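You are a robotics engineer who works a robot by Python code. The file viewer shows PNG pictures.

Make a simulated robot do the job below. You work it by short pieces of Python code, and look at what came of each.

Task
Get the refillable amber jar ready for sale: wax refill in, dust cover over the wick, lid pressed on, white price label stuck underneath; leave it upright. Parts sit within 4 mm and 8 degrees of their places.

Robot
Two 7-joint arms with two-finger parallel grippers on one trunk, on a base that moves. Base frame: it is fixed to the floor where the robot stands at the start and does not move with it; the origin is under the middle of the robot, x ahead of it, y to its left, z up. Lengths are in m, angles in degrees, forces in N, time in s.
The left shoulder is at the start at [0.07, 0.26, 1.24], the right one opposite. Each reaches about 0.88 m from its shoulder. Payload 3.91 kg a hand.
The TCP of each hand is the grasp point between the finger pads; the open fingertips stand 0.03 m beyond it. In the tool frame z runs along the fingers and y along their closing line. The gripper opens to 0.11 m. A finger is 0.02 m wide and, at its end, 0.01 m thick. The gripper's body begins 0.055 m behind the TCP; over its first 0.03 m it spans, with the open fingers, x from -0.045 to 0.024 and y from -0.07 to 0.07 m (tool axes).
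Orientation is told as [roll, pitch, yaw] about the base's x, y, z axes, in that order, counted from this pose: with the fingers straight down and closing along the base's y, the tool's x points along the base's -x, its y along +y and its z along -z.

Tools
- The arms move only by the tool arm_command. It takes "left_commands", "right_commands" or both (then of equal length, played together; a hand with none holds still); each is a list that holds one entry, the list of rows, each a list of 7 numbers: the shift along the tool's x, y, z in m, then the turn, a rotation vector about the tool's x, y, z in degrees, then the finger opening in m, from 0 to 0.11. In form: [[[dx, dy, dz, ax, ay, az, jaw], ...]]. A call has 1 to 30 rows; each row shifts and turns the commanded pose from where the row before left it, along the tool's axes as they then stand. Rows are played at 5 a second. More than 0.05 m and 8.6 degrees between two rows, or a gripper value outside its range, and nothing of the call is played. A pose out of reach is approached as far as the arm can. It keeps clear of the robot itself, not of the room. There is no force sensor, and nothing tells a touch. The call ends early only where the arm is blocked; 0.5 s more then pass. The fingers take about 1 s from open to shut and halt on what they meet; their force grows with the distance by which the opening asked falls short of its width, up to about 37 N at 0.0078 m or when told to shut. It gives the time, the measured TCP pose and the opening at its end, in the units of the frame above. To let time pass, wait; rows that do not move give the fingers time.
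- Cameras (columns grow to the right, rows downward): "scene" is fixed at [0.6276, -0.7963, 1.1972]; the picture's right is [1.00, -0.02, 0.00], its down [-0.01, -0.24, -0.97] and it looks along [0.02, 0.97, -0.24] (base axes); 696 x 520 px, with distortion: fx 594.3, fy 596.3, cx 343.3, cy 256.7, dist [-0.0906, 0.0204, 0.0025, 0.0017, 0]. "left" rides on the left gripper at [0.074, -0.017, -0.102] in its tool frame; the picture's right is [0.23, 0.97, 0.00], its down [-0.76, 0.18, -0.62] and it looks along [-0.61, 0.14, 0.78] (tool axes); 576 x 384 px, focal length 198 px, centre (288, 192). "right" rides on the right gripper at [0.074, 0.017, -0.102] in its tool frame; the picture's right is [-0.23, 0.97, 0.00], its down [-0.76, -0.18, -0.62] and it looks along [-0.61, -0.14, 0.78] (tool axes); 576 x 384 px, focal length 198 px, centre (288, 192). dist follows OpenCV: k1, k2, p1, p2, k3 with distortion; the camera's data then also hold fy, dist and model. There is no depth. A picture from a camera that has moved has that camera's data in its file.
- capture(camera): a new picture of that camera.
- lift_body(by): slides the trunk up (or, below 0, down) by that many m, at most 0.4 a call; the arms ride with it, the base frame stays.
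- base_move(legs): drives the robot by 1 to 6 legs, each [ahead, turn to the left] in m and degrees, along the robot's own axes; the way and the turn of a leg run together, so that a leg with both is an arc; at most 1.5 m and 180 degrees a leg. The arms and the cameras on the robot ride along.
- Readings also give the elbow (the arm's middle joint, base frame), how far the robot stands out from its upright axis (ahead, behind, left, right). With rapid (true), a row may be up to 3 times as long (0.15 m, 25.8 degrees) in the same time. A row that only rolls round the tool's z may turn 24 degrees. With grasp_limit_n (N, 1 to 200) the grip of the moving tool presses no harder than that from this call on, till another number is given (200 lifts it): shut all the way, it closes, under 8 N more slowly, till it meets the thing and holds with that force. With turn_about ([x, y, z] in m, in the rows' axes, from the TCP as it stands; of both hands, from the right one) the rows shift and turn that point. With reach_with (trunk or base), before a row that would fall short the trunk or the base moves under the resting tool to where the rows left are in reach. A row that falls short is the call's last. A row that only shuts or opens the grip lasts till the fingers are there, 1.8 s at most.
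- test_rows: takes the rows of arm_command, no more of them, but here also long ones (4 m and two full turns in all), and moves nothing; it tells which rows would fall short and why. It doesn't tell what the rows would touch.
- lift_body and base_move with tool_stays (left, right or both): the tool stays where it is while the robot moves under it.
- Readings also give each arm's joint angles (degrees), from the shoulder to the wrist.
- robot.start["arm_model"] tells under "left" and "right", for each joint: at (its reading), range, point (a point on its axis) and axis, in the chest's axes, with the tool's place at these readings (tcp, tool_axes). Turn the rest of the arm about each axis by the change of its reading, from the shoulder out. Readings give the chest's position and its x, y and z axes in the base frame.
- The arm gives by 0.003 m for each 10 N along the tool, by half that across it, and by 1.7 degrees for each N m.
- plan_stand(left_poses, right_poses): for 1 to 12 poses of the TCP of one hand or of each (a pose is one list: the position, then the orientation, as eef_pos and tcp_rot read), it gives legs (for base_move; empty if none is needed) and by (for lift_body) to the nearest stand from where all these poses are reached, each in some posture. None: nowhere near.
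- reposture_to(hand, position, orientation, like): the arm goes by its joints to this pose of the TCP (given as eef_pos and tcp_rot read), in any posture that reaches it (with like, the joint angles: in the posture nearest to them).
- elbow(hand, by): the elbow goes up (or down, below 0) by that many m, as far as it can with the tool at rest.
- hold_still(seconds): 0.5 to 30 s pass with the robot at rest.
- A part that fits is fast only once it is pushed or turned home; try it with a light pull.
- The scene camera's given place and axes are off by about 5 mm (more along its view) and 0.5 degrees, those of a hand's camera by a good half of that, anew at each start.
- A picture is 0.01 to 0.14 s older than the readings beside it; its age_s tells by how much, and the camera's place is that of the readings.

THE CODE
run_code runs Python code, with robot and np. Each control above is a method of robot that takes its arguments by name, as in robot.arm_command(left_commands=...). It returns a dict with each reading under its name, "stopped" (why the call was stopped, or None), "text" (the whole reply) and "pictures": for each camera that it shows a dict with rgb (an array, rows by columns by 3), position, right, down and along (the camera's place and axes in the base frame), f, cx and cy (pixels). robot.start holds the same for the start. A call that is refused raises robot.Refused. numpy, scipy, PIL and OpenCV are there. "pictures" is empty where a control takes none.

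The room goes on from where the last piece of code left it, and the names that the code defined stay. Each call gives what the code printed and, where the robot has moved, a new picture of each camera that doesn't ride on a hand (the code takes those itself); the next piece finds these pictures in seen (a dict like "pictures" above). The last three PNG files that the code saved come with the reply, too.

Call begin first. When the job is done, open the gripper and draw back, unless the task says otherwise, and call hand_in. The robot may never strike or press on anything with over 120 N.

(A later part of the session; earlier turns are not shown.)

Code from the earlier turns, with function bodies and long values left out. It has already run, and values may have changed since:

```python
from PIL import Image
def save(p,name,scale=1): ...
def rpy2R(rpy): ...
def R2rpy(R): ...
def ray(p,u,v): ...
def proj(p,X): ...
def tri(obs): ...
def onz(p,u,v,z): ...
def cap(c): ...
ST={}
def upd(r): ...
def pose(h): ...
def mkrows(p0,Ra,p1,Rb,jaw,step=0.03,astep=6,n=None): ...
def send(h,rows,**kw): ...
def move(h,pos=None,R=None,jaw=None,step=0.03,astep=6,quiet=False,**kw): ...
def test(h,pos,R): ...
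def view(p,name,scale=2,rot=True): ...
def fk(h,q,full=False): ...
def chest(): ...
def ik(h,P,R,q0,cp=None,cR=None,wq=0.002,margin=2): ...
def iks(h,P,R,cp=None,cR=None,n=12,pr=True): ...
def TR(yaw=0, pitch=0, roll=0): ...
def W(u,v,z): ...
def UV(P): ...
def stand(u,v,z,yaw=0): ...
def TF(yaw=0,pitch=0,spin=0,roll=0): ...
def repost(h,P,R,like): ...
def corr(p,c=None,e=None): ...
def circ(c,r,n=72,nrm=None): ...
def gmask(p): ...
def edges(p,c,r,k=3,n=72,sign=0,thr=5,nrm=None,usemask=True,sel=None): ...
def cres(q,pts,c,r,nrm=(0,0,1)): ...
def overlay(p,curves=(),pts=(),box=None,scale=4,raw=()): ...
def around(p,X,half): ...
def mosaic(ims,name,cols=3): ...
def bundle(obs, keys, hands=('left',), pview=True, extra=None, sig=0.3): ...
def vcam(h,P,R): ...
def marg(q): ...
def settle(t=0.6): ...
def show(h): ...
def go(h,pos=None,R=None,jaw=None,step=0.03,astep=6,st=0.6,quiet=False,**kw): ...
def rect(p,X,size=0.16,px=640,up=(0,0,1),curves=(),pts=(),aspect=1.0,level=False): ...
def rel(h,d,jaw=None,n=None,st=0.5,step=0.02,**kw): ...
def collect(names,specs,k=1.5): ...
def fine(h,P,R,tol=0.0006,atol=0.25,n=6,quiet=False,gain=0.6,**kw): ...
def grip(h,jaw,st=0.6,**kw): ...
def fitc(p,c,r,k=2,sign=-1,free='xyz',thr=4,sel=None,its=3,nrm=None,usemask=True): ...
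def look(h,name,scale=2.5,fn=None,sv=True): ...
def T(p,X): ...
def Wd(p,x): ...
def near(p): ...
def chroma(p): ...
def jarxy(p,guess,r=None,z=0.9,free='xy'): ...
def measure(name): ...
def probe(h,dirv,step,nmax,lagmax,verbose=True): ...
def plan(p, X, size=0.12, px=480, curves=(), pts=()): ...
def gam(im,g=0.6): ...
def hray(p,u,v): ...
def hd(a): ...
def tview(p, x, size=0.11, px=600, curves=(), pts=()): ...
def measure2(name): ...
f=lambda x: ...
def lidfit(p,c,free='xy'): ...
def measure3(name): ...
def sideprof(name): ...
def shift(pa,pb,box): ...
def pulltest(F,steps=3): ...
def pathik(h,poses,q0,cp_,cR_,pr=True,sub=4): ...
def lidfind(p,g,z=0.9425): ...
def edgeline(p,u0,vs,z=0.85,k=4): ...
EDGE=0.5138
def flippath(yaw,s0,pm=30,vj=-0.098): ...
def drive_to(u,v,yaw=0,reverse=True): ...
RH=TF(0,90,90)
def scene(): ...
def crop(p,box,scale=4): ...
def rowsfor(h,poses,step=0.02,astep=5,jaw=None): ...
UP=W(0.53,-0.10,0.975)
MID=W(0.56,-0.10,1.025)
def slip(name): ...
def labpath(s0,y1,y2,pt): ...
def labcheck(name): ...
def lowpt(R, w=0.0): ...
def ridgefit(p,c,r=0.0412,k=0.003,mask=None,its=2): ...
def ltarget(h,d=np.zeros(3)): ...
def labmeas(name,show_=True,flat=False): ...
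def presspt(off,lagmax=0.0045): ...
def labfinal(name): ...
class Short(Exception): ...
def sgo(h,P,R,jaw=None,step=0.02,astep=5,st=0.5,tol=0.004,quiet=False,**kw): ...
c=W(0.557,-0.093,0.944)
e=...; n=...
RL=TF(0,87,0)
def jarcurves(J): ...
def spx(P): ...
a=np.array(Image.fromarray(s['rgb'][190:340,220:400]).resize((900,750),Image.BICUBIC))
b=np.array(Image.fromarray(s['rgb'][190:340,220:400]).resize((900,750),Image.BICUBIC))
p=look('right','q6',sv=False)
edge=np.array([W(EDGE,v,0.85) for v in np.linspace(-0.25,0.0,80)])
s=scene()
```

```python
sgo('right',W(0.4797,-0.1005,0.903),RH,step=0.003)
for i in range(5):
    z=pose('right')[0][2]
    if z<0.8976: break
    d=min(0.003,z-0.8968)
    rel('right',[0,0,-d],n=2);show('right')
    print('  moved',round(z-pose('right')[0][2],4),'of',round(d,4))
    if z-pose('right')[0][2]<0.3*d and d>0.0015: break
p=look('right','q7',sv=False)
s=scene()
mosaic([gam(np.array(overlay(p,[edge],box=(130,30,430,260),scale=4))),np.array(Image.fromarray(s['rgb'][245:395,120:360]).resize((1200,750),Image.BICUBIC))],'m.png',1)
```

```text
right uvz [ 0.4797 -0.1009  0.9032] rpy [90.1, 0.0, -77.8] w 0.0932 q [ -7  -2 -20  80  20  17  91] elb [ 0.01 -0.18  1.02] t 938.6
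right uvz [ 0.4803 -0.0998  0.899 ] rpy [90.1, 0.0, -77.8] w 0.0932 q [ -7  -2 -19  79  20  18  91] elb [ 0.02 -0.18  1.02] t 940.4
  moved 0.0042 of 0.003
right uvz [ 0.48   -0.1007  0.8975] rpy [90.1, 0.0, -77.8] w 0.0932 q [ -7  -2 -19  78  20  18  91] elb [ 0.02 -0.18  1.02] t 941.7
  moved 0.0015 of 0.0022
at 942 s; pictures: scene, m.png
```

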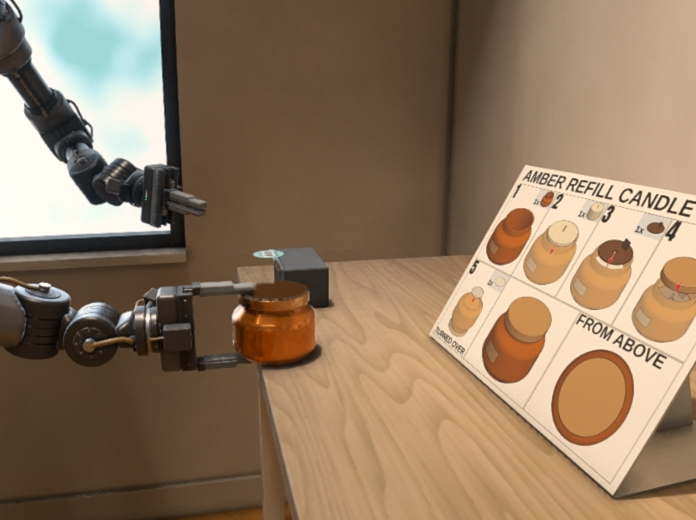

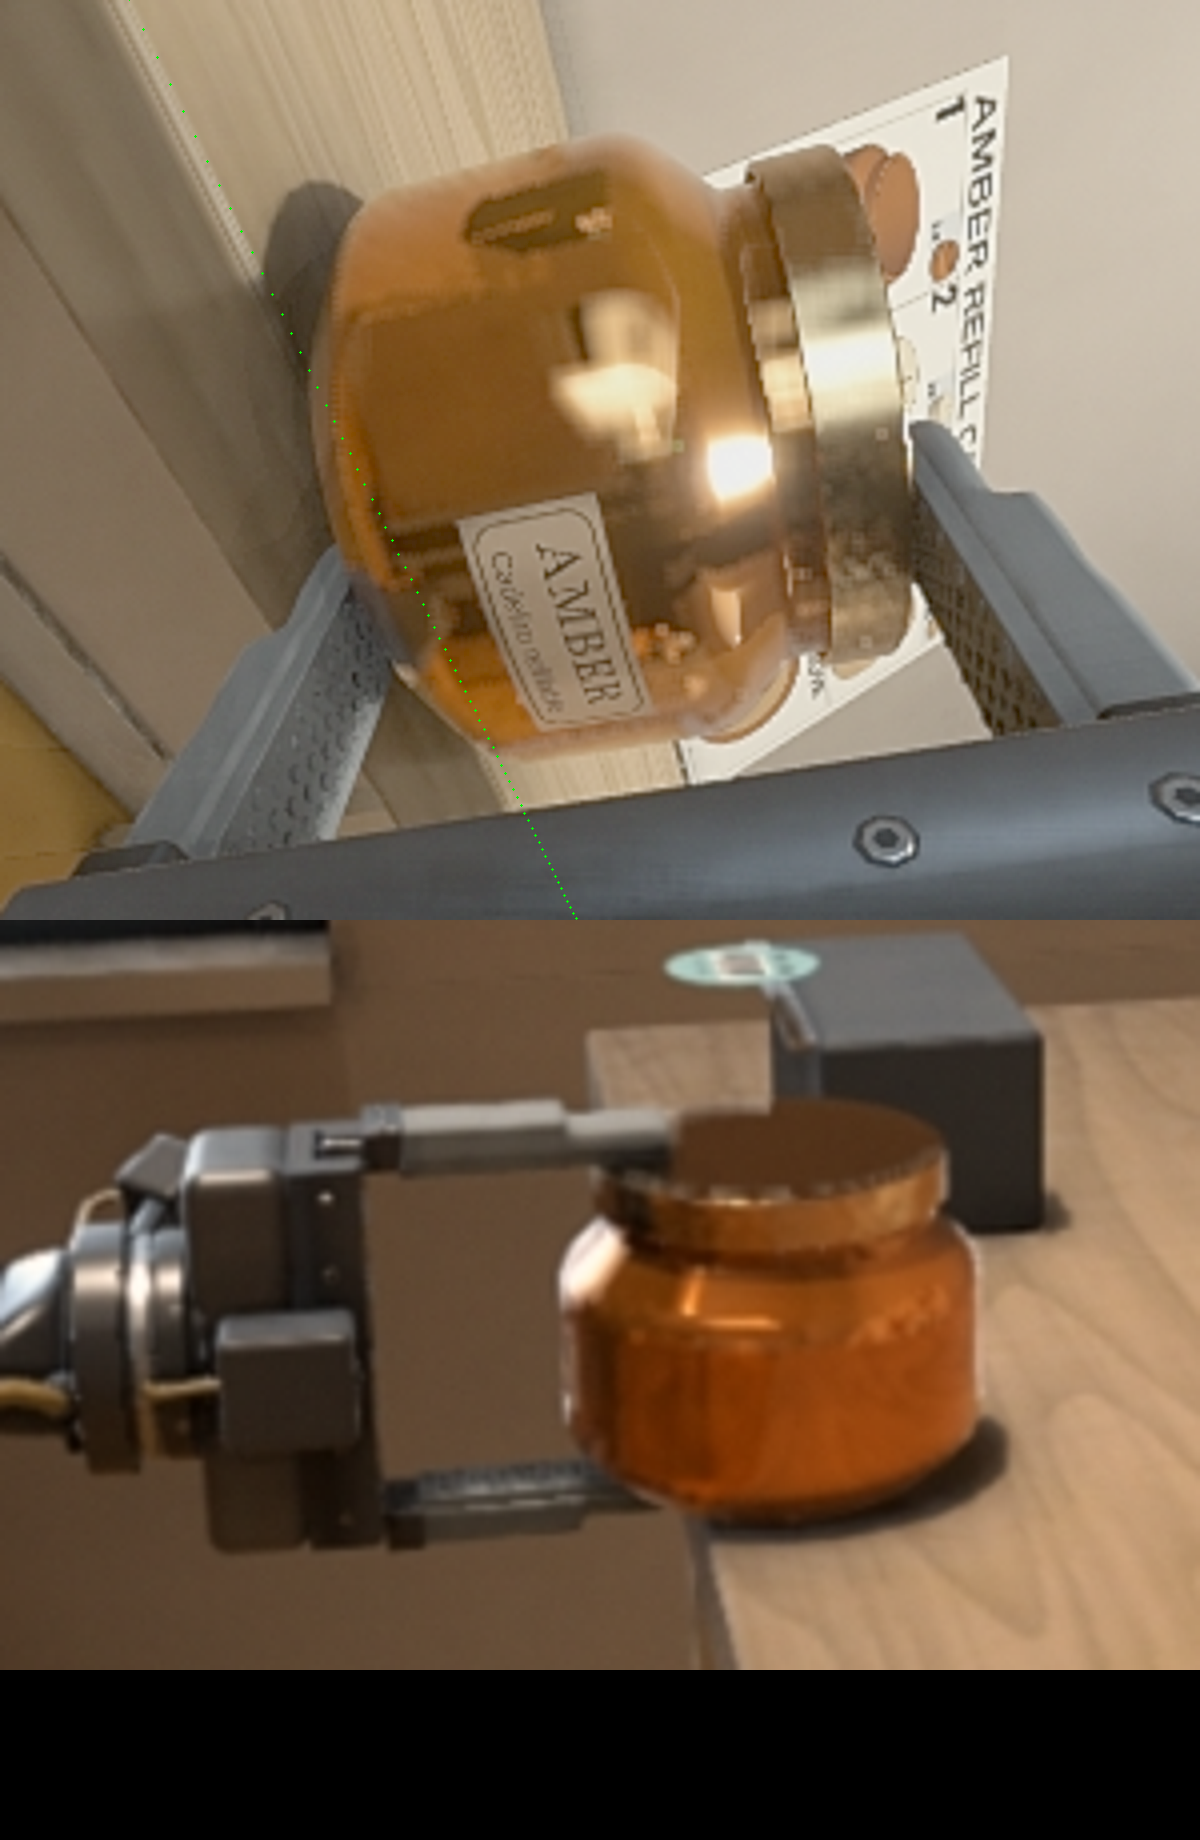

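```python
rel('right',[0,0,-0.0008]);show('right')
s3=scene()
grip('right',0.098,st=0.8)
s=scene();print(shift(s3,s,(255,300,318,358)))
grip('right',0.11,st=0.8);show('right')
s=scene();print(shift(s3,s,(255,300,318,358)))
P,_=pose('right')
sgo('right',W(0.415,-0.1005,0.897),RH,step=0.007)
s=scene();print(shift(s3,s,(255,300,318,358)))
p=look('right','u0',fn='right')
```

```text
right uvz [ 0.4805 -0.1006  0.8966] rpy [90.1, -0.3, -77.7] w 0.0931 q [ -7  -3 -19  78  20  18  91] elb [ 0.02 -0.17  1.02] t 945.1
width 0.0984
[-0.4   0.07]
width 0.11
right uvz [ 0.4794 -0.1006  0.8971] rpy [90.3, 0.2, -77.7] w 0.11 q [ -7  -2 -19  78  20  18  92] elb [ 0.02 -0.17  1.02] t 949.0
[-0.39  0.08]
right uvz [ 0.4151 -0.1003  0.8984] rpy [90.1, -0.2, -77.8] w 0.11 q [-16  -1 -22  86  22  20  91] elb [-0.04 -0.19  1.03] t 951.9
[-0.39  0.08]
at 952 s; pictures: scene, right.png
```

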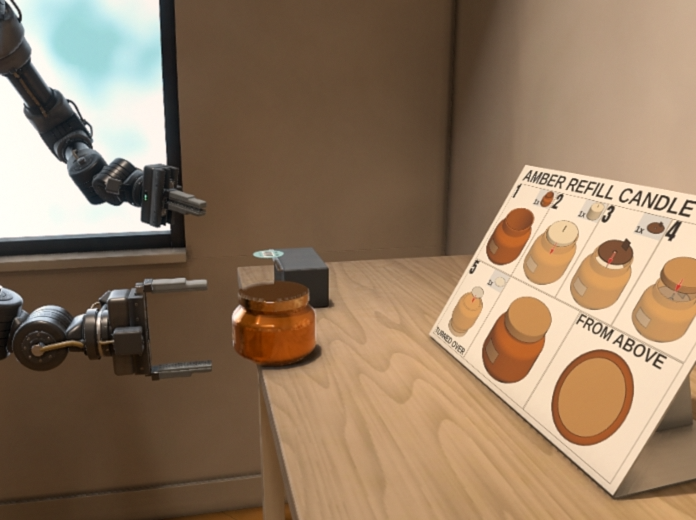

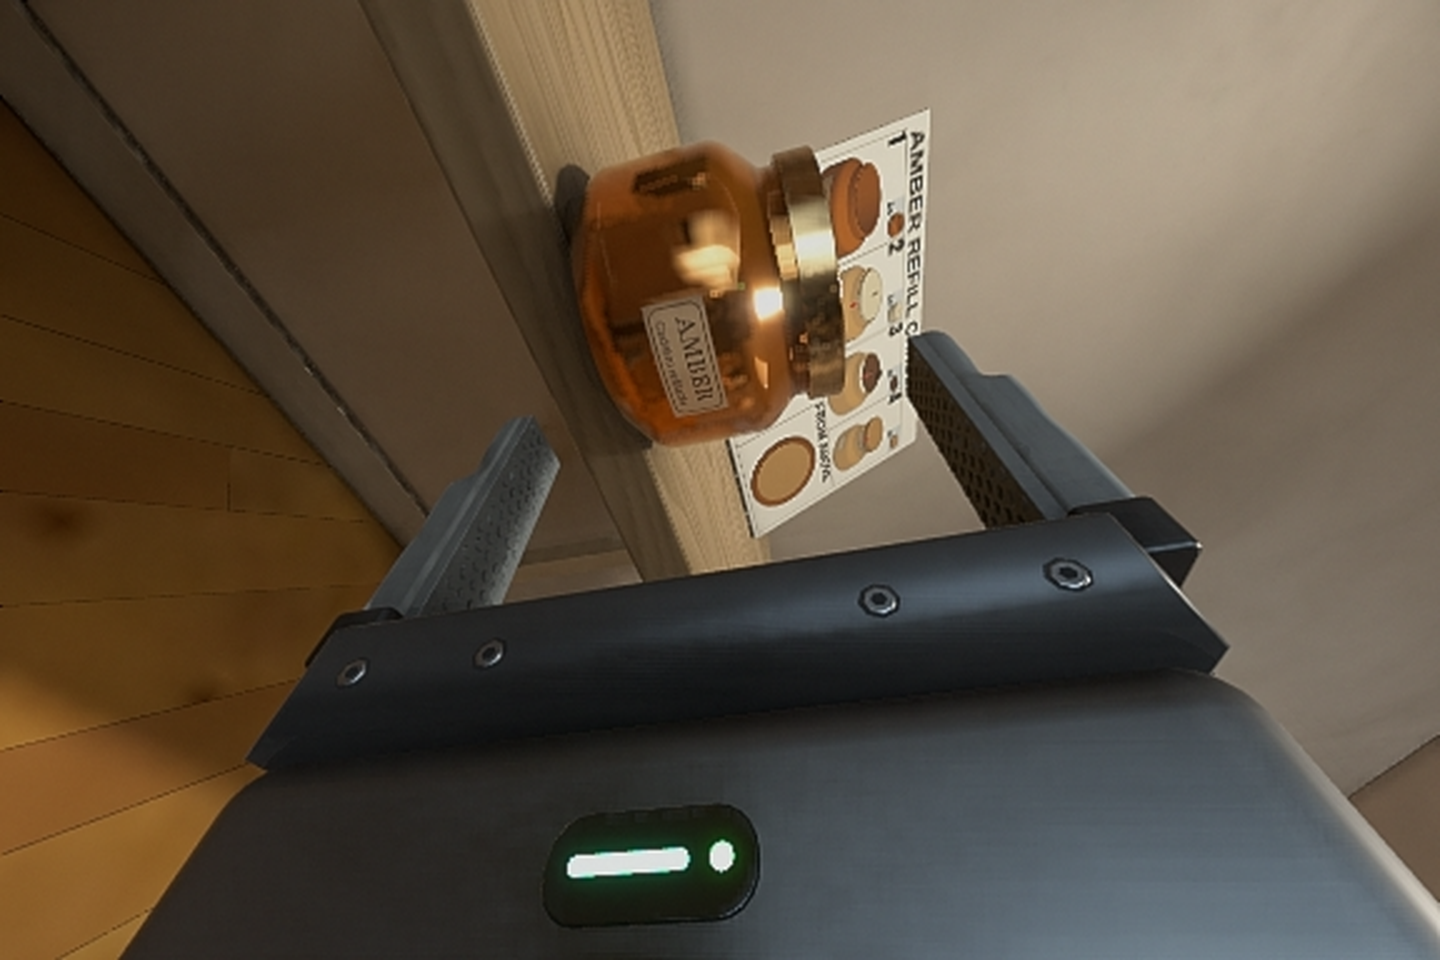

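```python
Image.fromarray(robot.start['pictures']['scene']['rgb']).resize((1392,1040),Image.BICUBIC).save('s0.png')
for k in ['J','JAR','JC','jar','J0']:
    if k in globals(): print(k,globals()[k], UV(np.array(globals()[k])) if np.shape(globals()[k])==(3,) else '')
sgo('right',W(0.415,-0.1005,0.885),RL,jaw=0.06,astep=6)
sgo('right',W(0.442,-0.1005,0.885),RL,step=0.007)
p=look('right','u1',sv=False)
JU=W(0.537,-0.1005,0.85)
Image.fromarray(gam(np.array(overlay(p,[circ(JU,0.047),circ(JU+[0,0,0.002],0.0294)],box=(200,80,380,200),scale=7)))).save('m.png')
```

```text
J [0.5469 0.0198 0.941 ] [ 0.5386 -0.0972  0.941 ]
right uvz [ 0.4141 -0.1015  0.8842] rpy [-1.7, -86.8, 14.3] w 0.0597 q [-10   8 -40  83  41  12  12] elb [-0.01 -0.23  1.02] t 955.8
right uvz [ 0.4429 -0.0988  0.8843] rpy [-1.0, -86.8, 13.6] w 0.0597 q [ -6   7 -39  80  39  11  13] elb [ 0.01 -0.23  1.02] t 957.7
at 958 s; pictures: scene, s0.png, m.png
```

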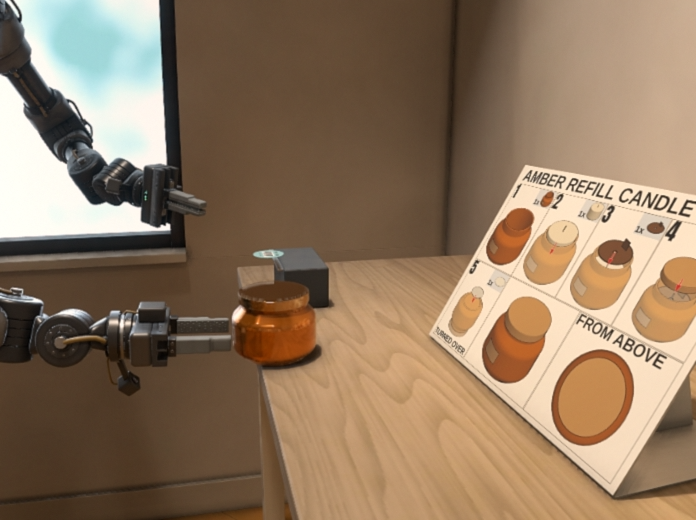

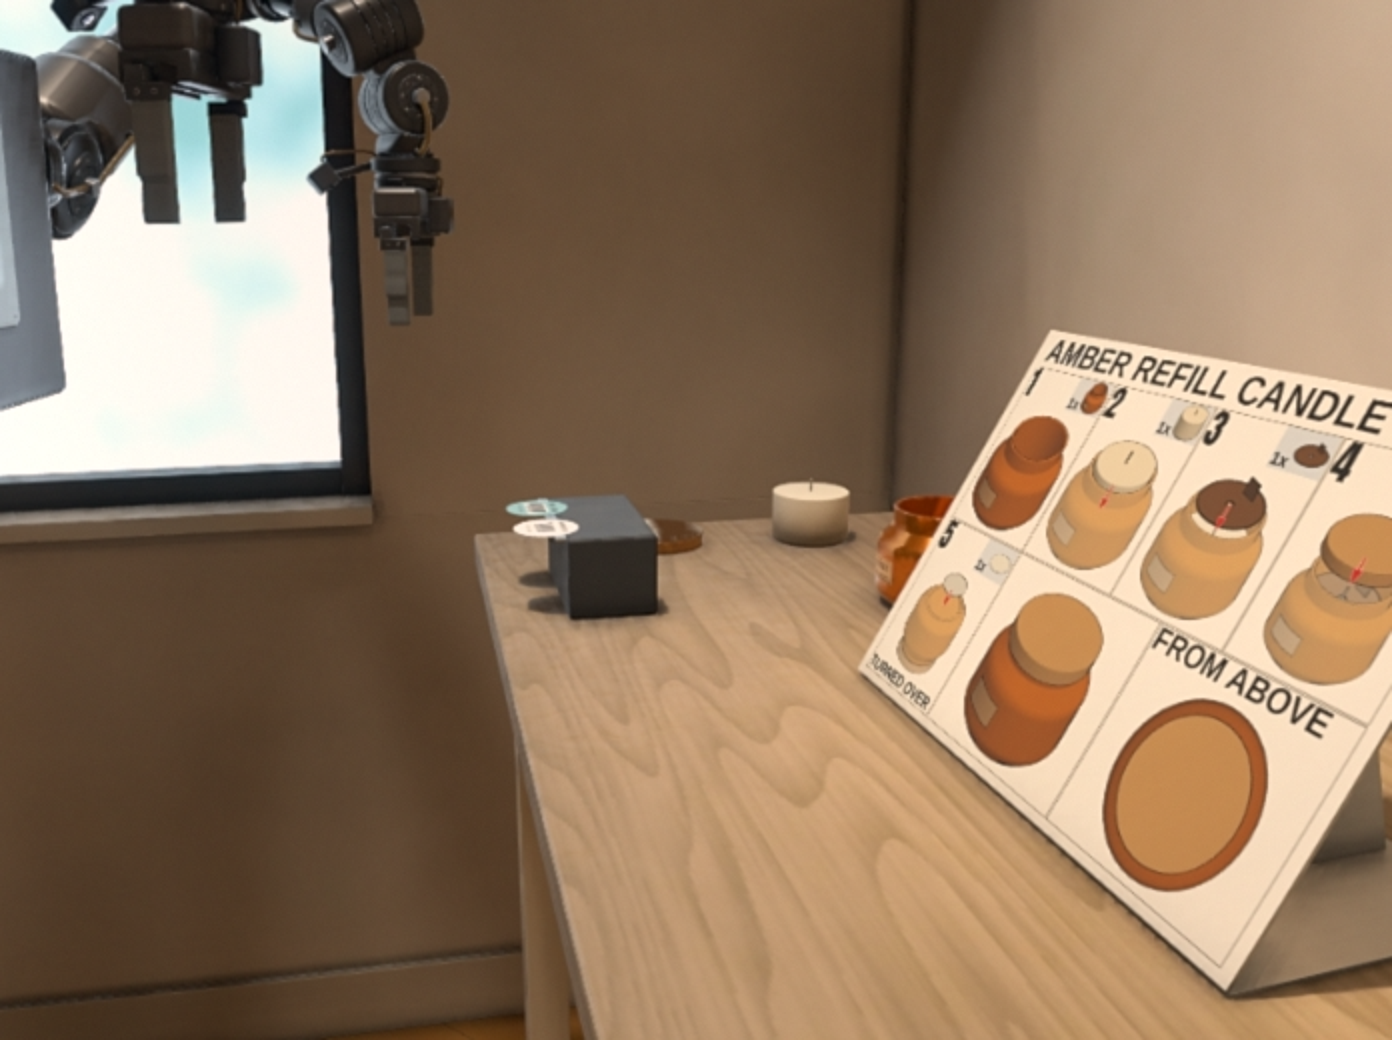

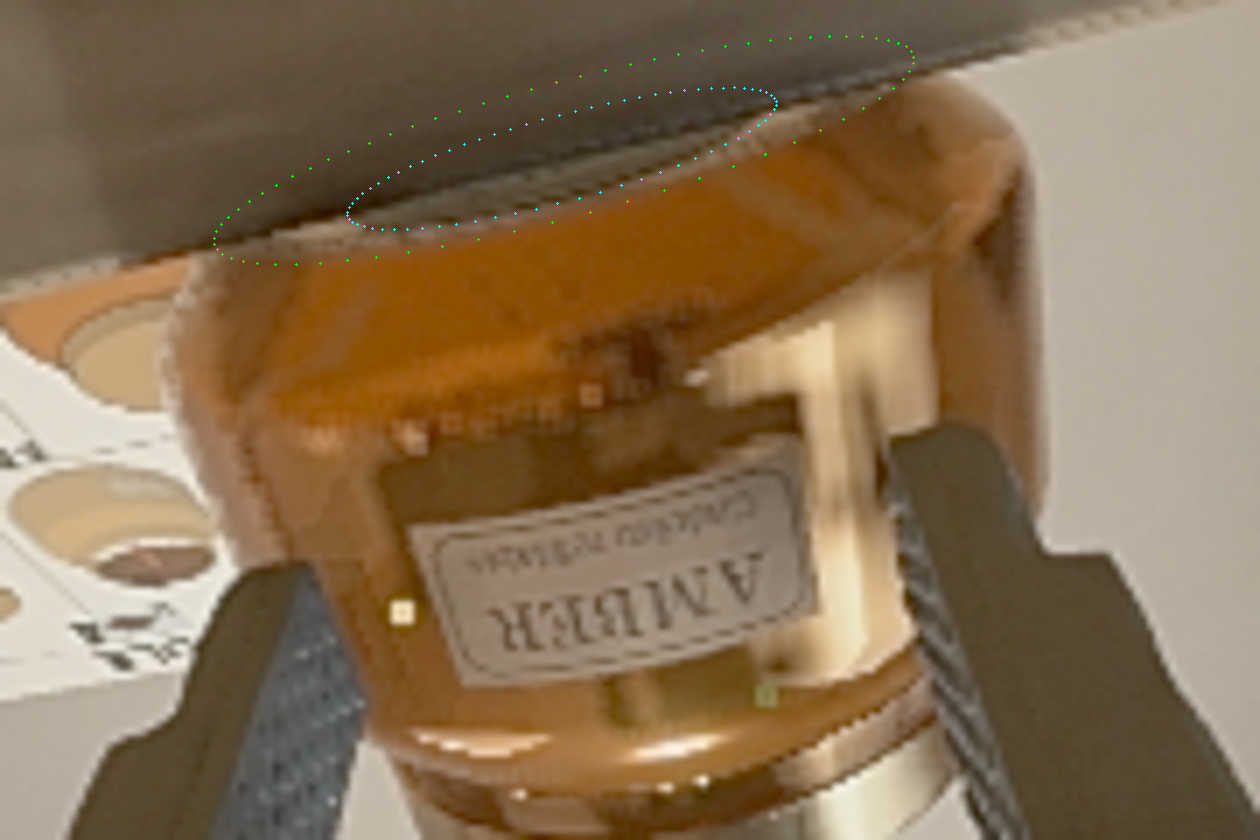

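```python
sgo('right',W(0.43,-0.1005,0.885),RL,step=0.007)
sgo('right',W(0.43,-0.1005,0.825),RL,jaw=0.11,step=0.012)
sgo('right',W(0.465,-0.1005,0.825),RL,step=0.008)
p=look('right','u2',sv=False)
cpx=proj(corr(p),np.array([W(0.51,-0.1005,0.85)]))[0];print(cpx)
box=(int(cpx[0]-75),int(cpx[1]-35),int(cpx[0]+75),int(cpx[1]+45))
a=gam(np.array(overlay(p,[],box=box,scale=8)));b=gam(np.array(overlay(p,[circ(JU,0.047),circ(JU+[0,0,0.002],0.0294,n=40)],box=box,scale=8)))
mosaic([a,b],'m.png',1)
sgo('right',W(0.43,-0.1005,0.825),RL,step=0.01)
sgo('right',W(0.43,-0.1005,0.885),RL,jaw=0.06,step=0.012)
```

```text
right uvz [ 0.4292 -0.1015  0.8878] rpy [-3.9, -87.3, 15.9] w 0.0597 q [ -8   7 -40  81  42  12  13] elb [ 0.   -0.23  1.02] t 958.9
right uvz [ 0.4319 -0.1001  0.8244] rpy [7.9, -87.0, 4.6] w 0.1096 q [ -4   2 -37  62  40  24  20] elb [ 0.03 -0.2   1.02] t 961.1
right uvz [ 0.4637 -0.1011  0.8238] rpy [-1.2, -87.1, 13.2] w 0.1096 q [  0   1 -35  57  39  24  20] elb [ 0.06 -0.19  1.02] t 963.1
[295.993  180.1692]
right uvz [ 0.4316 -0.102   0.827 ] rpy [-2.1, -86.9, 14.5] w 0.1096 q [ -5   2 -36  63  40  23  19] elb [ 0.03 -0.2   1.02] t 964.9
right uvz [ 0.4285 -0.0978  0.8844] rpy [-2.7, -86.9, 15.2] w 0.06 q [ -8   7 -40  81  41  12  13] elb [ 0.01 -0.23  1.02] t 966.8
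at 967 s; pictures: scene, m.png
```

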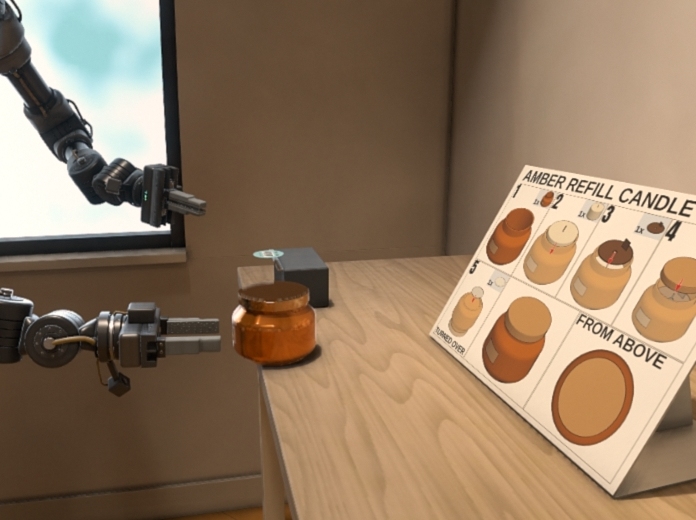

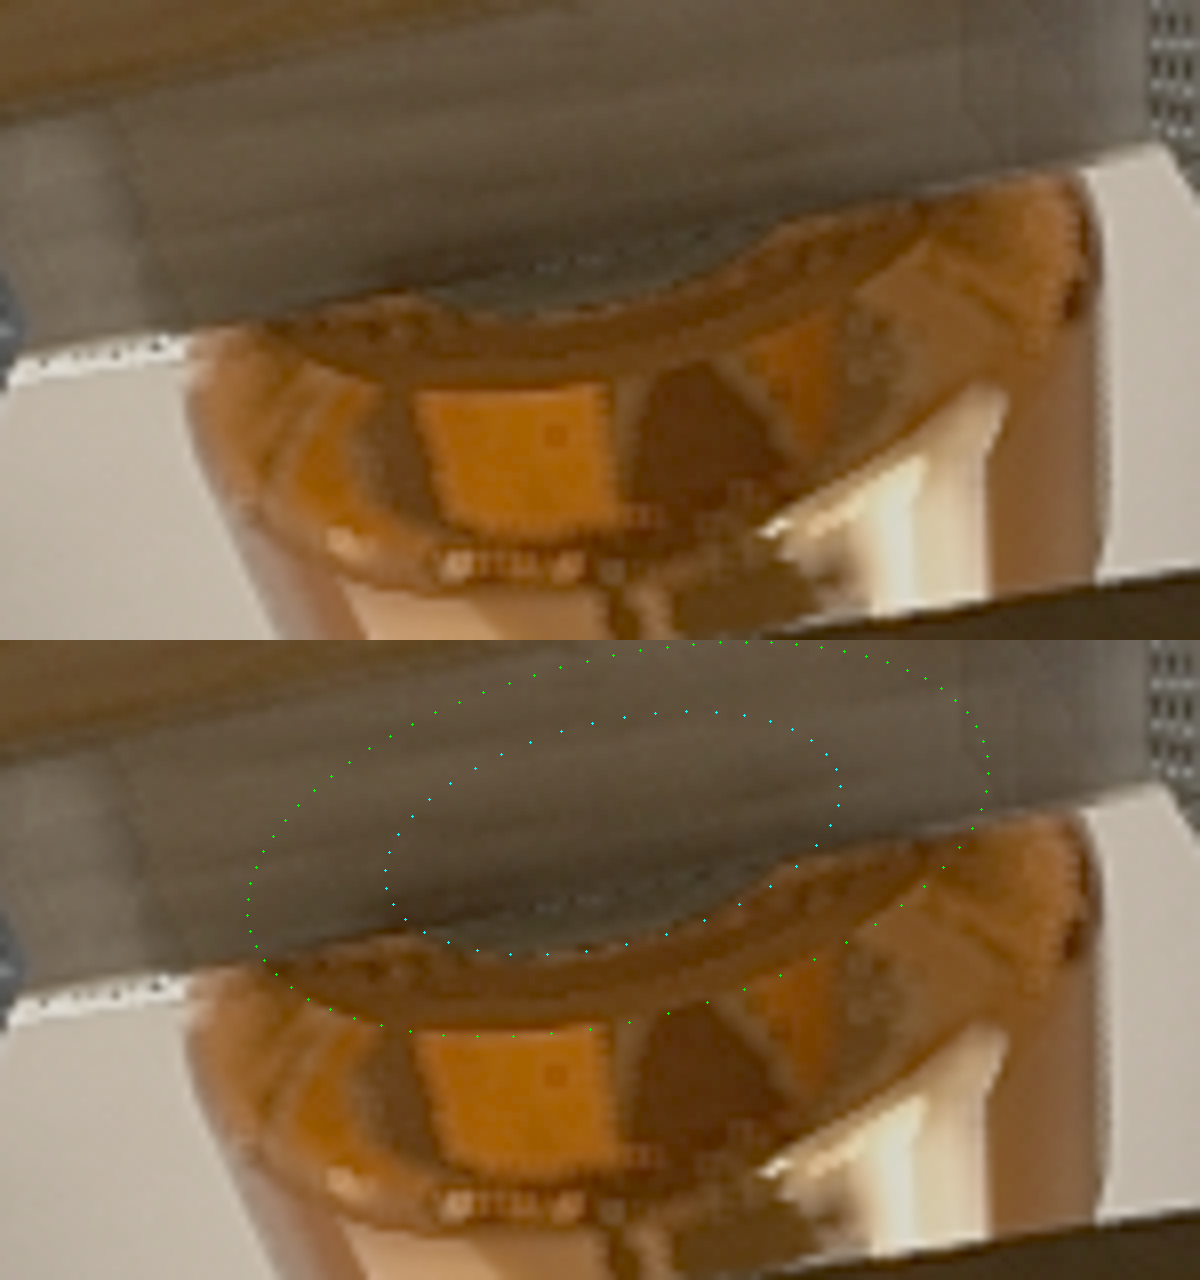

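```python
s4=scene()
sgo('right',W(0.447,-0.1005,0.884),RL,step=0.007)
sgo('right',W(0.475,-0.1005,0.884),RL,step=0.003)
s=scene();print(shift(s4,s,(255,300,318,358)))
a=np.array(Image.fromarray(s['rgb'][255:405,140:380]).resize((1200,750),Image.BICUBIC))
sgo('right',W(0.505,-0.1005,0.884),RL,step=0.004)
s=scene()
b=np.array(Image.fromarray(s['rgb'][255:405,140:380]).resize((1200,750),Image.BICUBIC))
mosaic([a,b],'m.png',1)
```

```text
right uvz [ 0.447  -0.0986  0.8826] rpy [6.3, -87.0, 5.6] w 0.06 q [ -6   6 -39  78  40  12  14] elb [ 0.02 -0.23  1.02] t 968.2
right uvz [ 0.4755 -0.1034  0.8863] rpy [-4.4, -87.1, 16.9] w 0.0602 q [ -2   6 -38  76  38  10  15] elb [ 0.05 -0.23  1.02] t 971.1
[13.59 -0.69]
right uvz [ 0.5041 -0.1006  0.8826] rpy [7.9, -87.3, 4.6] w 0.0602 q [  2   4 -37  70  37  12  16] elb [ 0.07 -0.21  1.02] t 973.6
at 974 s; pictures: scene, m.png
```

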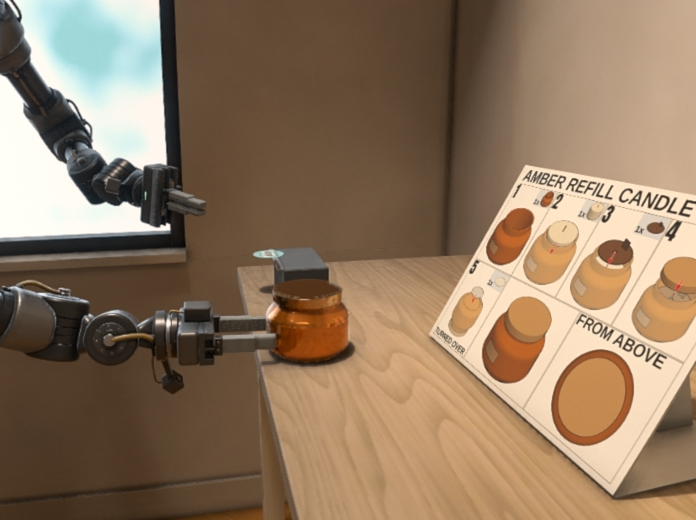

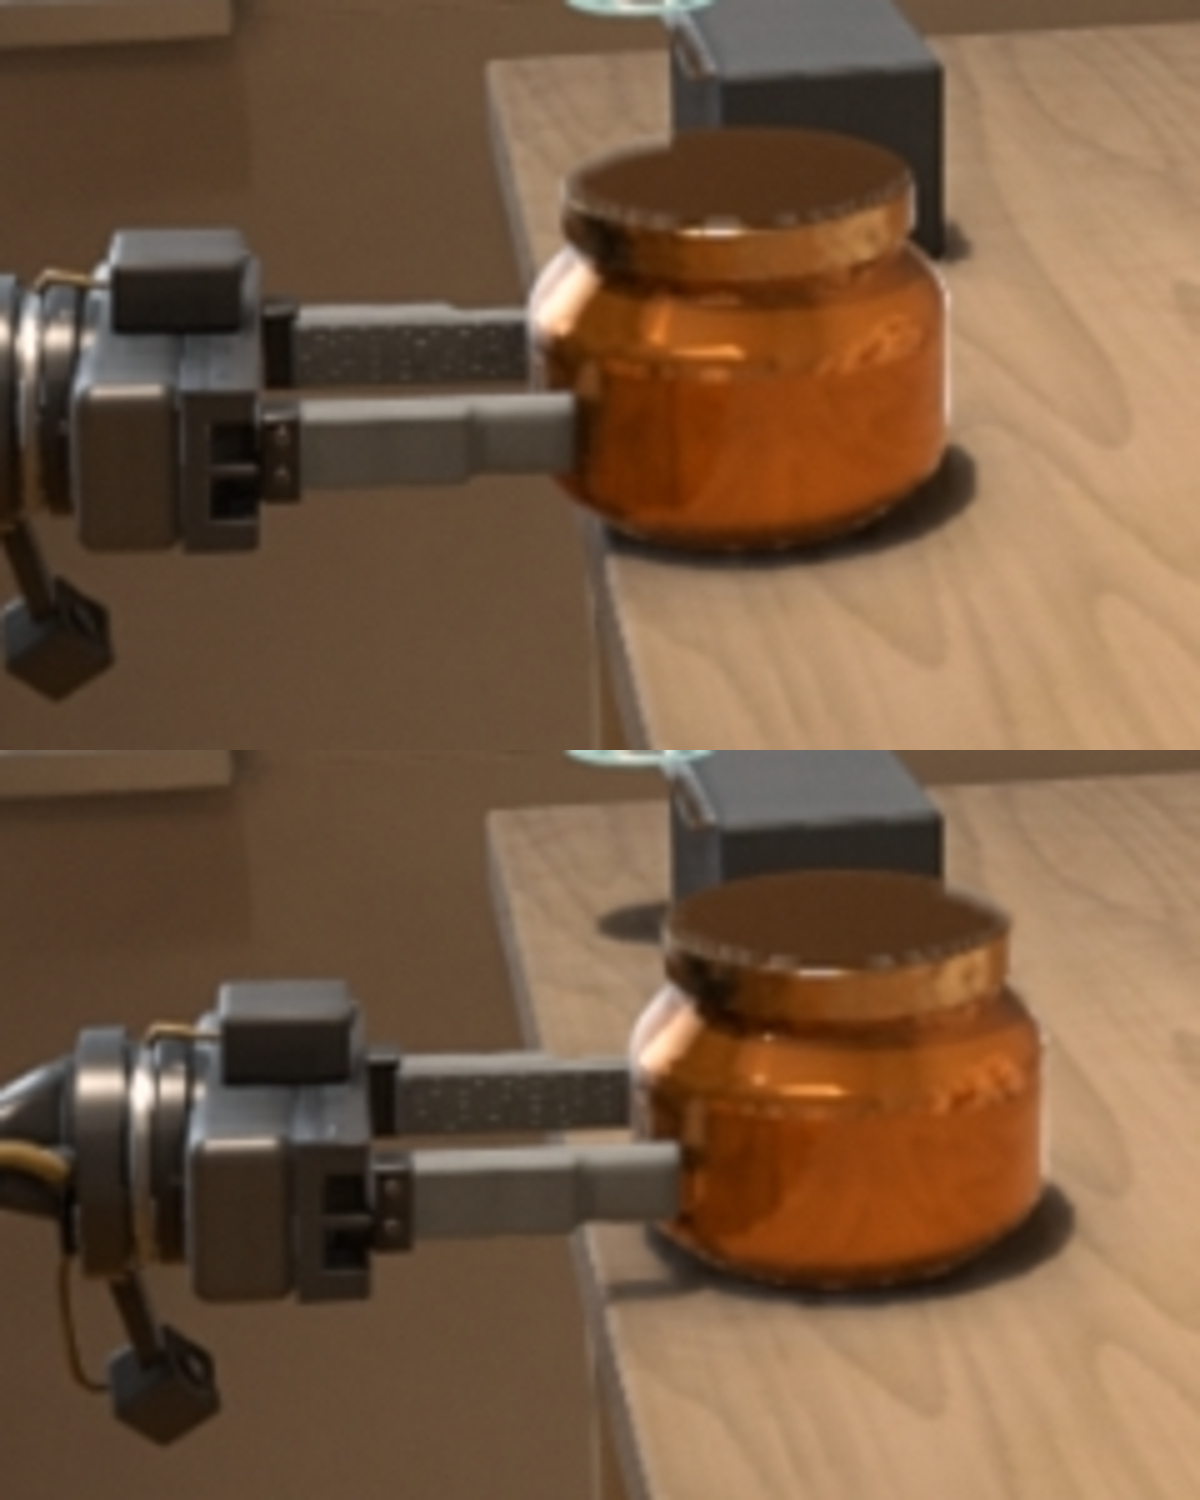

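```python
sgo('right',W(0.48,-0.1005,0.886),RL,step=0.008)
sgo('right',W(0.48,-0.1005,0.941),RL,jaw=0.11,step=0.012)
sgo('right',W(0.515,-0.1005,0.941),RL,step=0.008)
p=look('right','u3',sv=False)
JU=W(0.5875,-0.1005,0.85)
def upcurves(J): return [circ(np.r_[J[:2],0.944],0.0502),circ(np.r_[J[:2],0.929],0.0502),circ(np.r_[J[:2],0.904],0.0615),circ(np.r_[J[:2],0.869],0.0615)]
Image.fromarray(gam(np.array(overlay(p,upcurves(JU),box=(170,30,390,210),scale=6)))).save('m.png')
```

```text
right uvz [ 0.4808 -0.1023  0.8869] rpy [-0.2, -86.9, 12.6] w 0.0599 q [ -2   6 -38  76  38  10  14] elb [ 0.05 -0.22  1.02] t 975.3
right uvz [ 0.4795 -0.0974  0.9405] rpy [-7.9, -86.6, 20.2] w 0.1098 q [ -3   8 -40  89  39   0   8] elb [ 0.04 -0.24  1.02] t 977.2
right uvz [ 0.5158 -0.1012  0.9415] rpy [7.8, -87.3, 4.2] w 0.1098 q [  1   7 -38  84  37   1  11] elb [ 0.07 -0.23  1.02] t 979.2
at 979 s; pictures: scene, m.png
```

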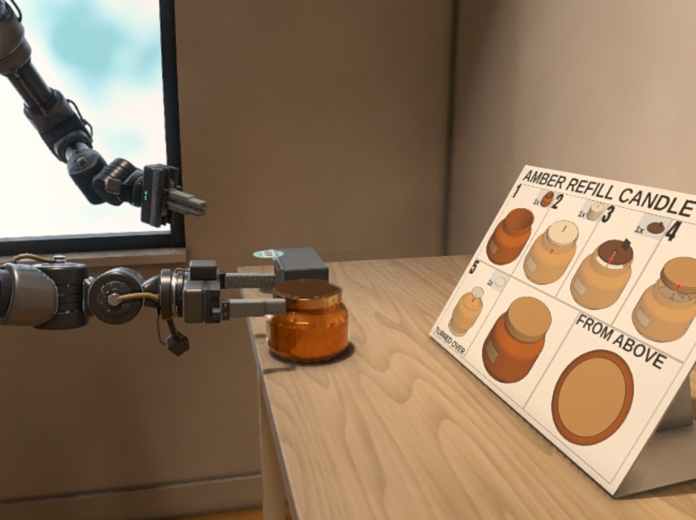

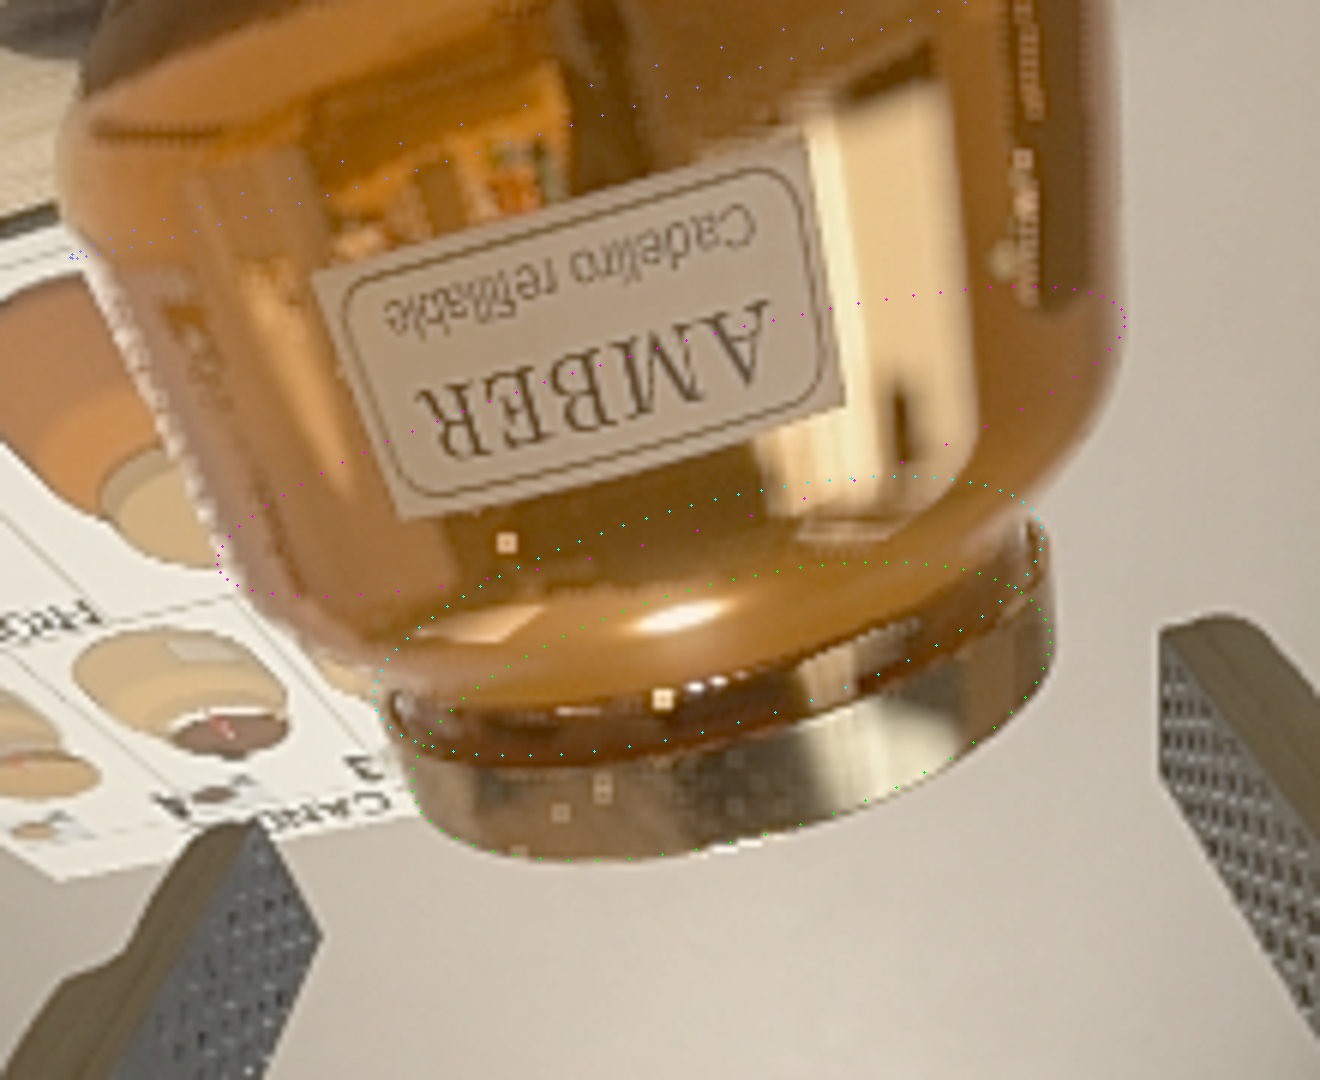

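```python
JL=W(0.5875,-0.1005,0.944)
for pit,sp in [(22,0),(22,-100),(15,0),(30,0)]:
    R=TF(0,pit,sp);P=JL-R[:,2]*0.03
    print(pit,sp);iks('right',P,R)
```

```text
22 0
   [ 27.  -0.  -9.  84. -43. -89.  52.] margin 23 elbow [ 0.27 -0.14  1.08]
   [ 25.  -1. -20.  86.  17. -89.   3.] margin 22 elbow [ 0.25 -0.13  1.07]
   [ 61.  21. -74.  78. -71. -44. 132.] margin 13 elbow [ 0.41 -0.23  1.23]
22 -100
   [ 28.   0.  -9.  83. -47. -88. -44.] margin 23 elbow [ 0.28 -0.14  1.08]
   [ 24.  -1. -18.  87.   4. -89. -87.] margin 22 elbow [ 0.25 -0.14  1.07]
   [ 71.  21. -93.  80. -63. -34.  41.] margin 21 elbow [ 0.43 -0.22  1.28]
15 0
   [ 29.  -3. -19.  81.  20. -95.  -1.] margin 20 elbow [ 0.27 -0.12  1.08]
   [ 28.  -4. -10.  81. -13. -95.  23.] margin 19 elbow [ 0.27 -0.12  1.08]
   [ 30.  -4.  -4.  79. -38. -95.  42.] margin 19 elbow [ 0.28 -0.11  1.09]
   [ 68.  18. -83.  71. -72. -30. 135.] margin 12 elbow [ 0.43 -0.2   1.27]
30 0
   [ 24.   6. -21.  90. -26. -81.  47.] margin 29 elbow [ 0.26 -0.18  1.07]
   [ 21.   2. -23.  91.  12. -82.  11.] margin 25 elbow [ 0.23 -0.16  1.06]
   [ 21.  -2. -23.  90.  35. -81. -13.] margin 21 elbow [ 0.23 -0.13  1.06]
   [ 46.  21. -54.  85. -65. -62. 115.] margin 19 elbow [ 0.37 -0.24  1.16]
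at 979 s; pictures: none, as the robot has not moved
```

```python
RP=TF(0,15,0);PP=JL-RP[:,2]*0.03
sgo('right',W(0.495,-0.1005,0.95),RL,step=0.01)
sgo('right',W(0.50,-0.1005,1.03),RL,jaw=0.0,step=0.02)
sgo('right',PP+[0,0,0.05],RP,step=0.015,astep=4)
sgo('right',PP+[0,0,0.015],RP,step=0.008)
p=look('right','u4',sv=False)
c,n,e=lidfind(p,JL);print(UV(c),n,e)
Image.fromarray(gam(np.array(overlay(p,[circ(JL,0.0502)],pts=[JL],box=(170,30,410,230),scale=5)))).save('m.png')
```

```text
right uvz [ 0.4949 -0.1018  0.9496] rpy [-0.8, -86.7, 13.1] w 0.1098 q [ -2   8 -38  90  38  -1   8] elb [ 0.05 -0.24  1.02] t 980.7
right uvz [ 0.5026 -0.0974  1.0299] rpy [-5.9, -87.3, 18.1] w 0.0 q [  0  10 -39 104  40 -14   0] elb [ 0.06 -0.24  1.02] t 982.6
err 0.004037254766475286 0.42935279586637326
Traceback (most recent call last):
  File "code132", line 3, in <module>
    sgo('right',W(0.50,-0.1005,1.03),RL,jaw=0.0,step=0.02)
    ~~~^^^^^^^^^^^^^^^^^^^^^^^^^^^^^^^^^^^^^^^^^^^^^^^^^^^
  File "code105", line 16, in sgo
    if e>tol or a>2.5: print('err',e,a);raise Short('pose')
                                        ^^^^^^^^^^^^^^^^^^^
Short: pose
at 983 s; pictures: scene
```

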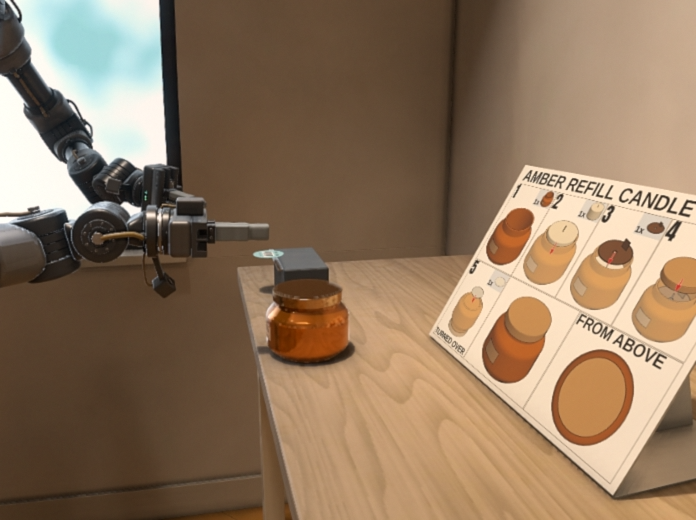

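```python
sgo('right',PP+[0,0,0.05],RP,step=0.015,astep=4,tol=0.008)
sgo('right',PP+[0,0,0.015],RP,step=0.008,tol=0.006)
p=look('right','u4',sv=False)
c,n,e=lidfind(p,JL);print(UV(c),n,e)
Image.fromarray(gam(np.array(overlay(p,[circ(JL,0.0502)],pts=[JL],box=(170,30,410,230),scale=5)))).save('m.png')
```

```text
right uvz [ 0.5768 -0.1035  1.0215] rpy [-0.1, -14.8, 12.7] w 0.0 q [  31   -2  -19   88   16 -104    3] elb [ 0.25 -0.18  1.09] t 988.2
right uvz [ 0.5802 -0.1007  0.9885] rpy [0.4, -14.7, 11.9] w 0.0 q [ 29  -3 -18  83  16 -98   2] elb [ 0.24 -0.17  1.09] t 990.1
[ 0.5887 -0.1012  0.9425] 53 0.2
at 990 s; pictures: scene, m.png
```

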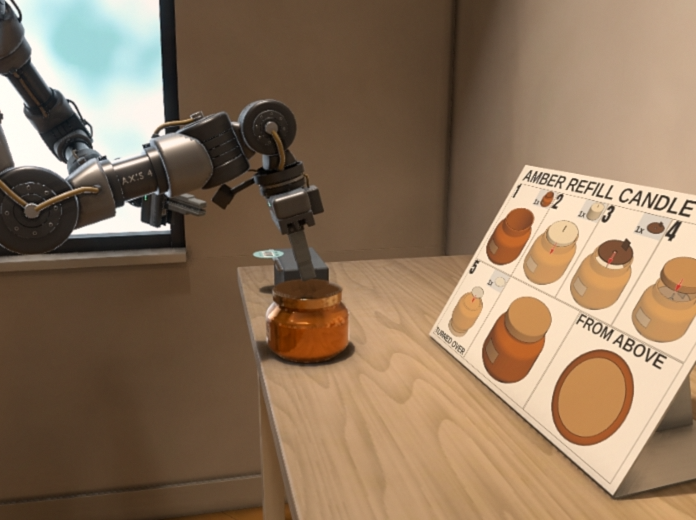

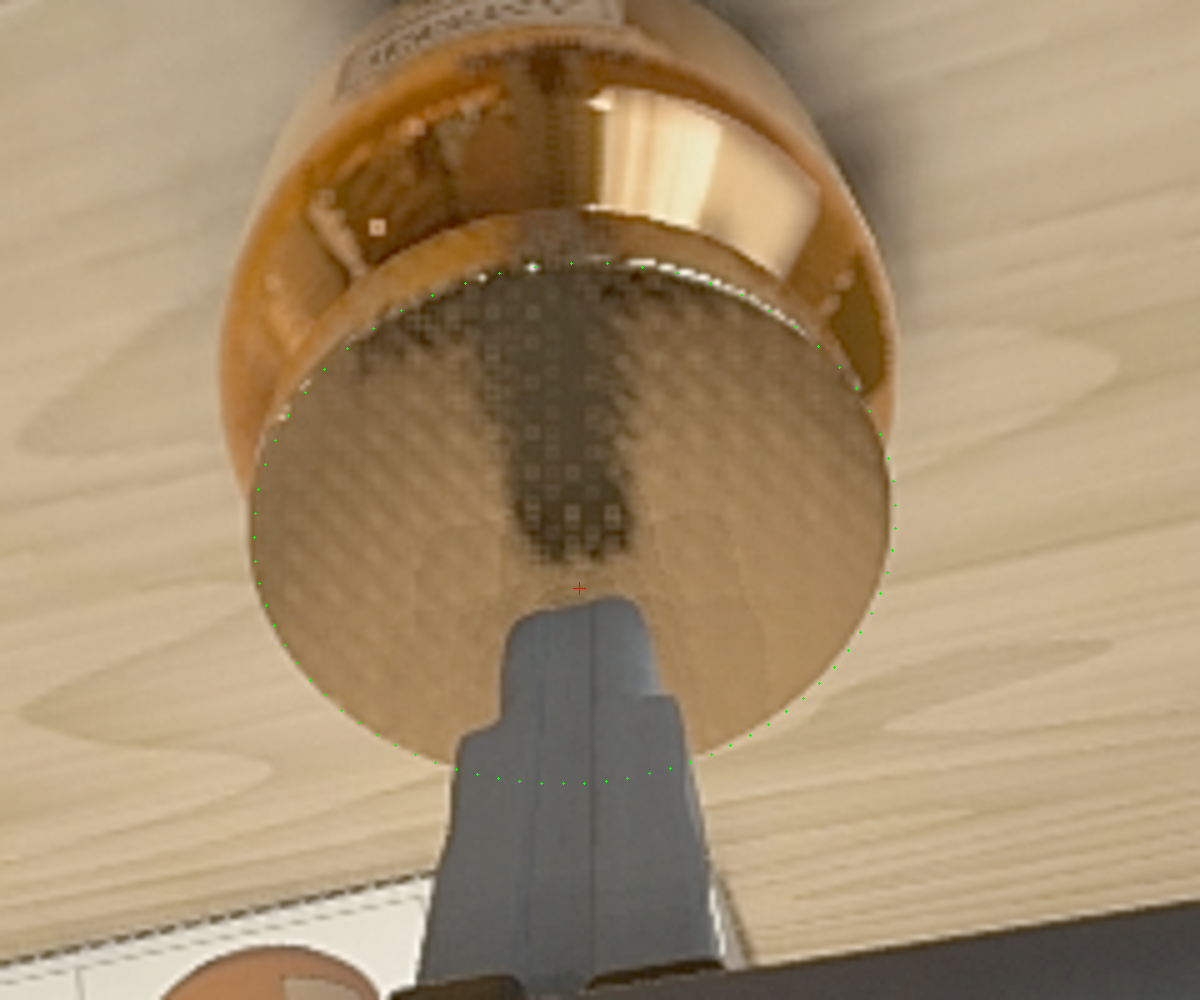

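```python
s5=scene()
sgo('right',PP+W(0.009,-0.0005,0.007),RP,step=0.004)
lag=probe('right',[0,0,-1],0.0025,9,0.0115)
settle(0.7)
rel('right',[0,0,0.008],n=4,st=0.5)
show('right')
P,R=pose('right')
sgo('right',PP+W(0.009,-0.0005,0.02),RP,step=0.005,tol=0.02)
s=scene();print(shift(s5,s,(268,312,348,360)))
```

```text
right uvz [ 0.5898 -0.1003  0.9806] rpy [-0.1, -15.2, 12.2] w 0.0 q [ 30  -3 -18  80  15 -95   2] elb [ 0.25 -0.17  1.09] t 991.9
0.0025 [0.5975 0.0283 0.9778] lag -0.0003 [-0.1, -15.2, 12.2] 0.0
0.005 [0.5976 0.0268 0.9754] lag -0.0002 [-0.1, -15.2, 12.2] 0.0
0.0075 [0.5973 0.0271 0.975 ] lag 0.0019 [-0.2, -15.3, 12.2] 0.0
0.01 [0.5972 0.0271 0.9749] lag 0.0043 [-0.3, -15.4, 12.2] 0.0
0.0125 [0.5976 0.027  0.9736] lag 0.0055 [-0.3, -15.6, 12.1] 0.0
0.015 [0.5975 0.027  0.9735] lag 0.0079 [-0.2, -15.7, 12.1] 0.0
0.0175 [0.5975 0.027  0.9735] lag 0.0104 [-0.2, -15.8, 12.1] 0.0
0.02 [0.5974 0.0269 0.9735] lag 0.0129 [-0.3, -16.1, 12.0] 0.0
right uvz [ 0.5897 -0.1009  0.9737] rpy [-0.2, -15.5, 12.1] w 0.0 q [ 30  -3 -18  79  15 -94   2] elb [ 0.25 -0.17  1.09] t 1002.0
right uvz [ 0.5884 -0.0996  0.9881] rpy [0.0, -14.7, 12.5] w 0.0 q [ 31  -3 -18  81  15 -97   2] elb [ 0.25 -0.17  1.09] t 1003.8
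[ 0.01 -0.04]
at 1004 s; pictures: scene
```

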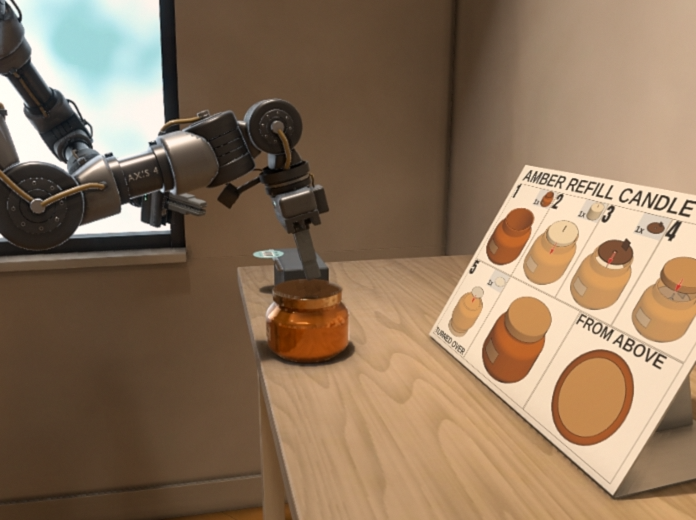

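```python
JL=W(0.5885,-0.101,0.944)
GP=np.r_[JL[:2],0.9385]-RP[:,2]*0.024
grip('right',0.11)
sgo('right',GP+[0,0,0.022],RP,step=0.006)
fine('right',GP+[0,0,0.022],RP,tol=0.001,n=3,gain=0.5)
sgo('right',GP,RP,step=0.005)
fine('right',GP,RP,tol=0.001,n=2,gain=0.5)
p=look('right','u5',sv=False);s=scene()
mosaic([gam(np.array(overlay(p,[circ(JL,0.0502)],pts=[JL],box=(170,50,410,230),scale=4))),np.array(Image.fromarray(s['rgb'][240:375,220:400]).resize((960,720),Image.BICUBIC))],'m.png',2)
```

```text
width 0.1097
right uvz [ 0.5806 -0.1028  0.9841] rpy [0.3, -15.2, 12.5] w 0.1097 q [ 29  -3 -17  83  15 -97   2] elb [ 0.24 -0.18  1.08] t 1007.3
fine 2 err mm [-0.6  0.3  0.8] deg [-0.09 -0.02 -0.33]
right uvz [ 0.5839 -0.1027  0.9611] rpy [-0.2, -15.0, 12.6] w 0.1097 q [ 28  -3 -17  79  15 -93   2] elb [ 0.24 -0.17  1.08] t 1012.7
fine 1 err mm [-0.4  0.4 -0.9] deg [0.28 0.06 0.28]
at 1015 s; pictures: scene, m.png
```

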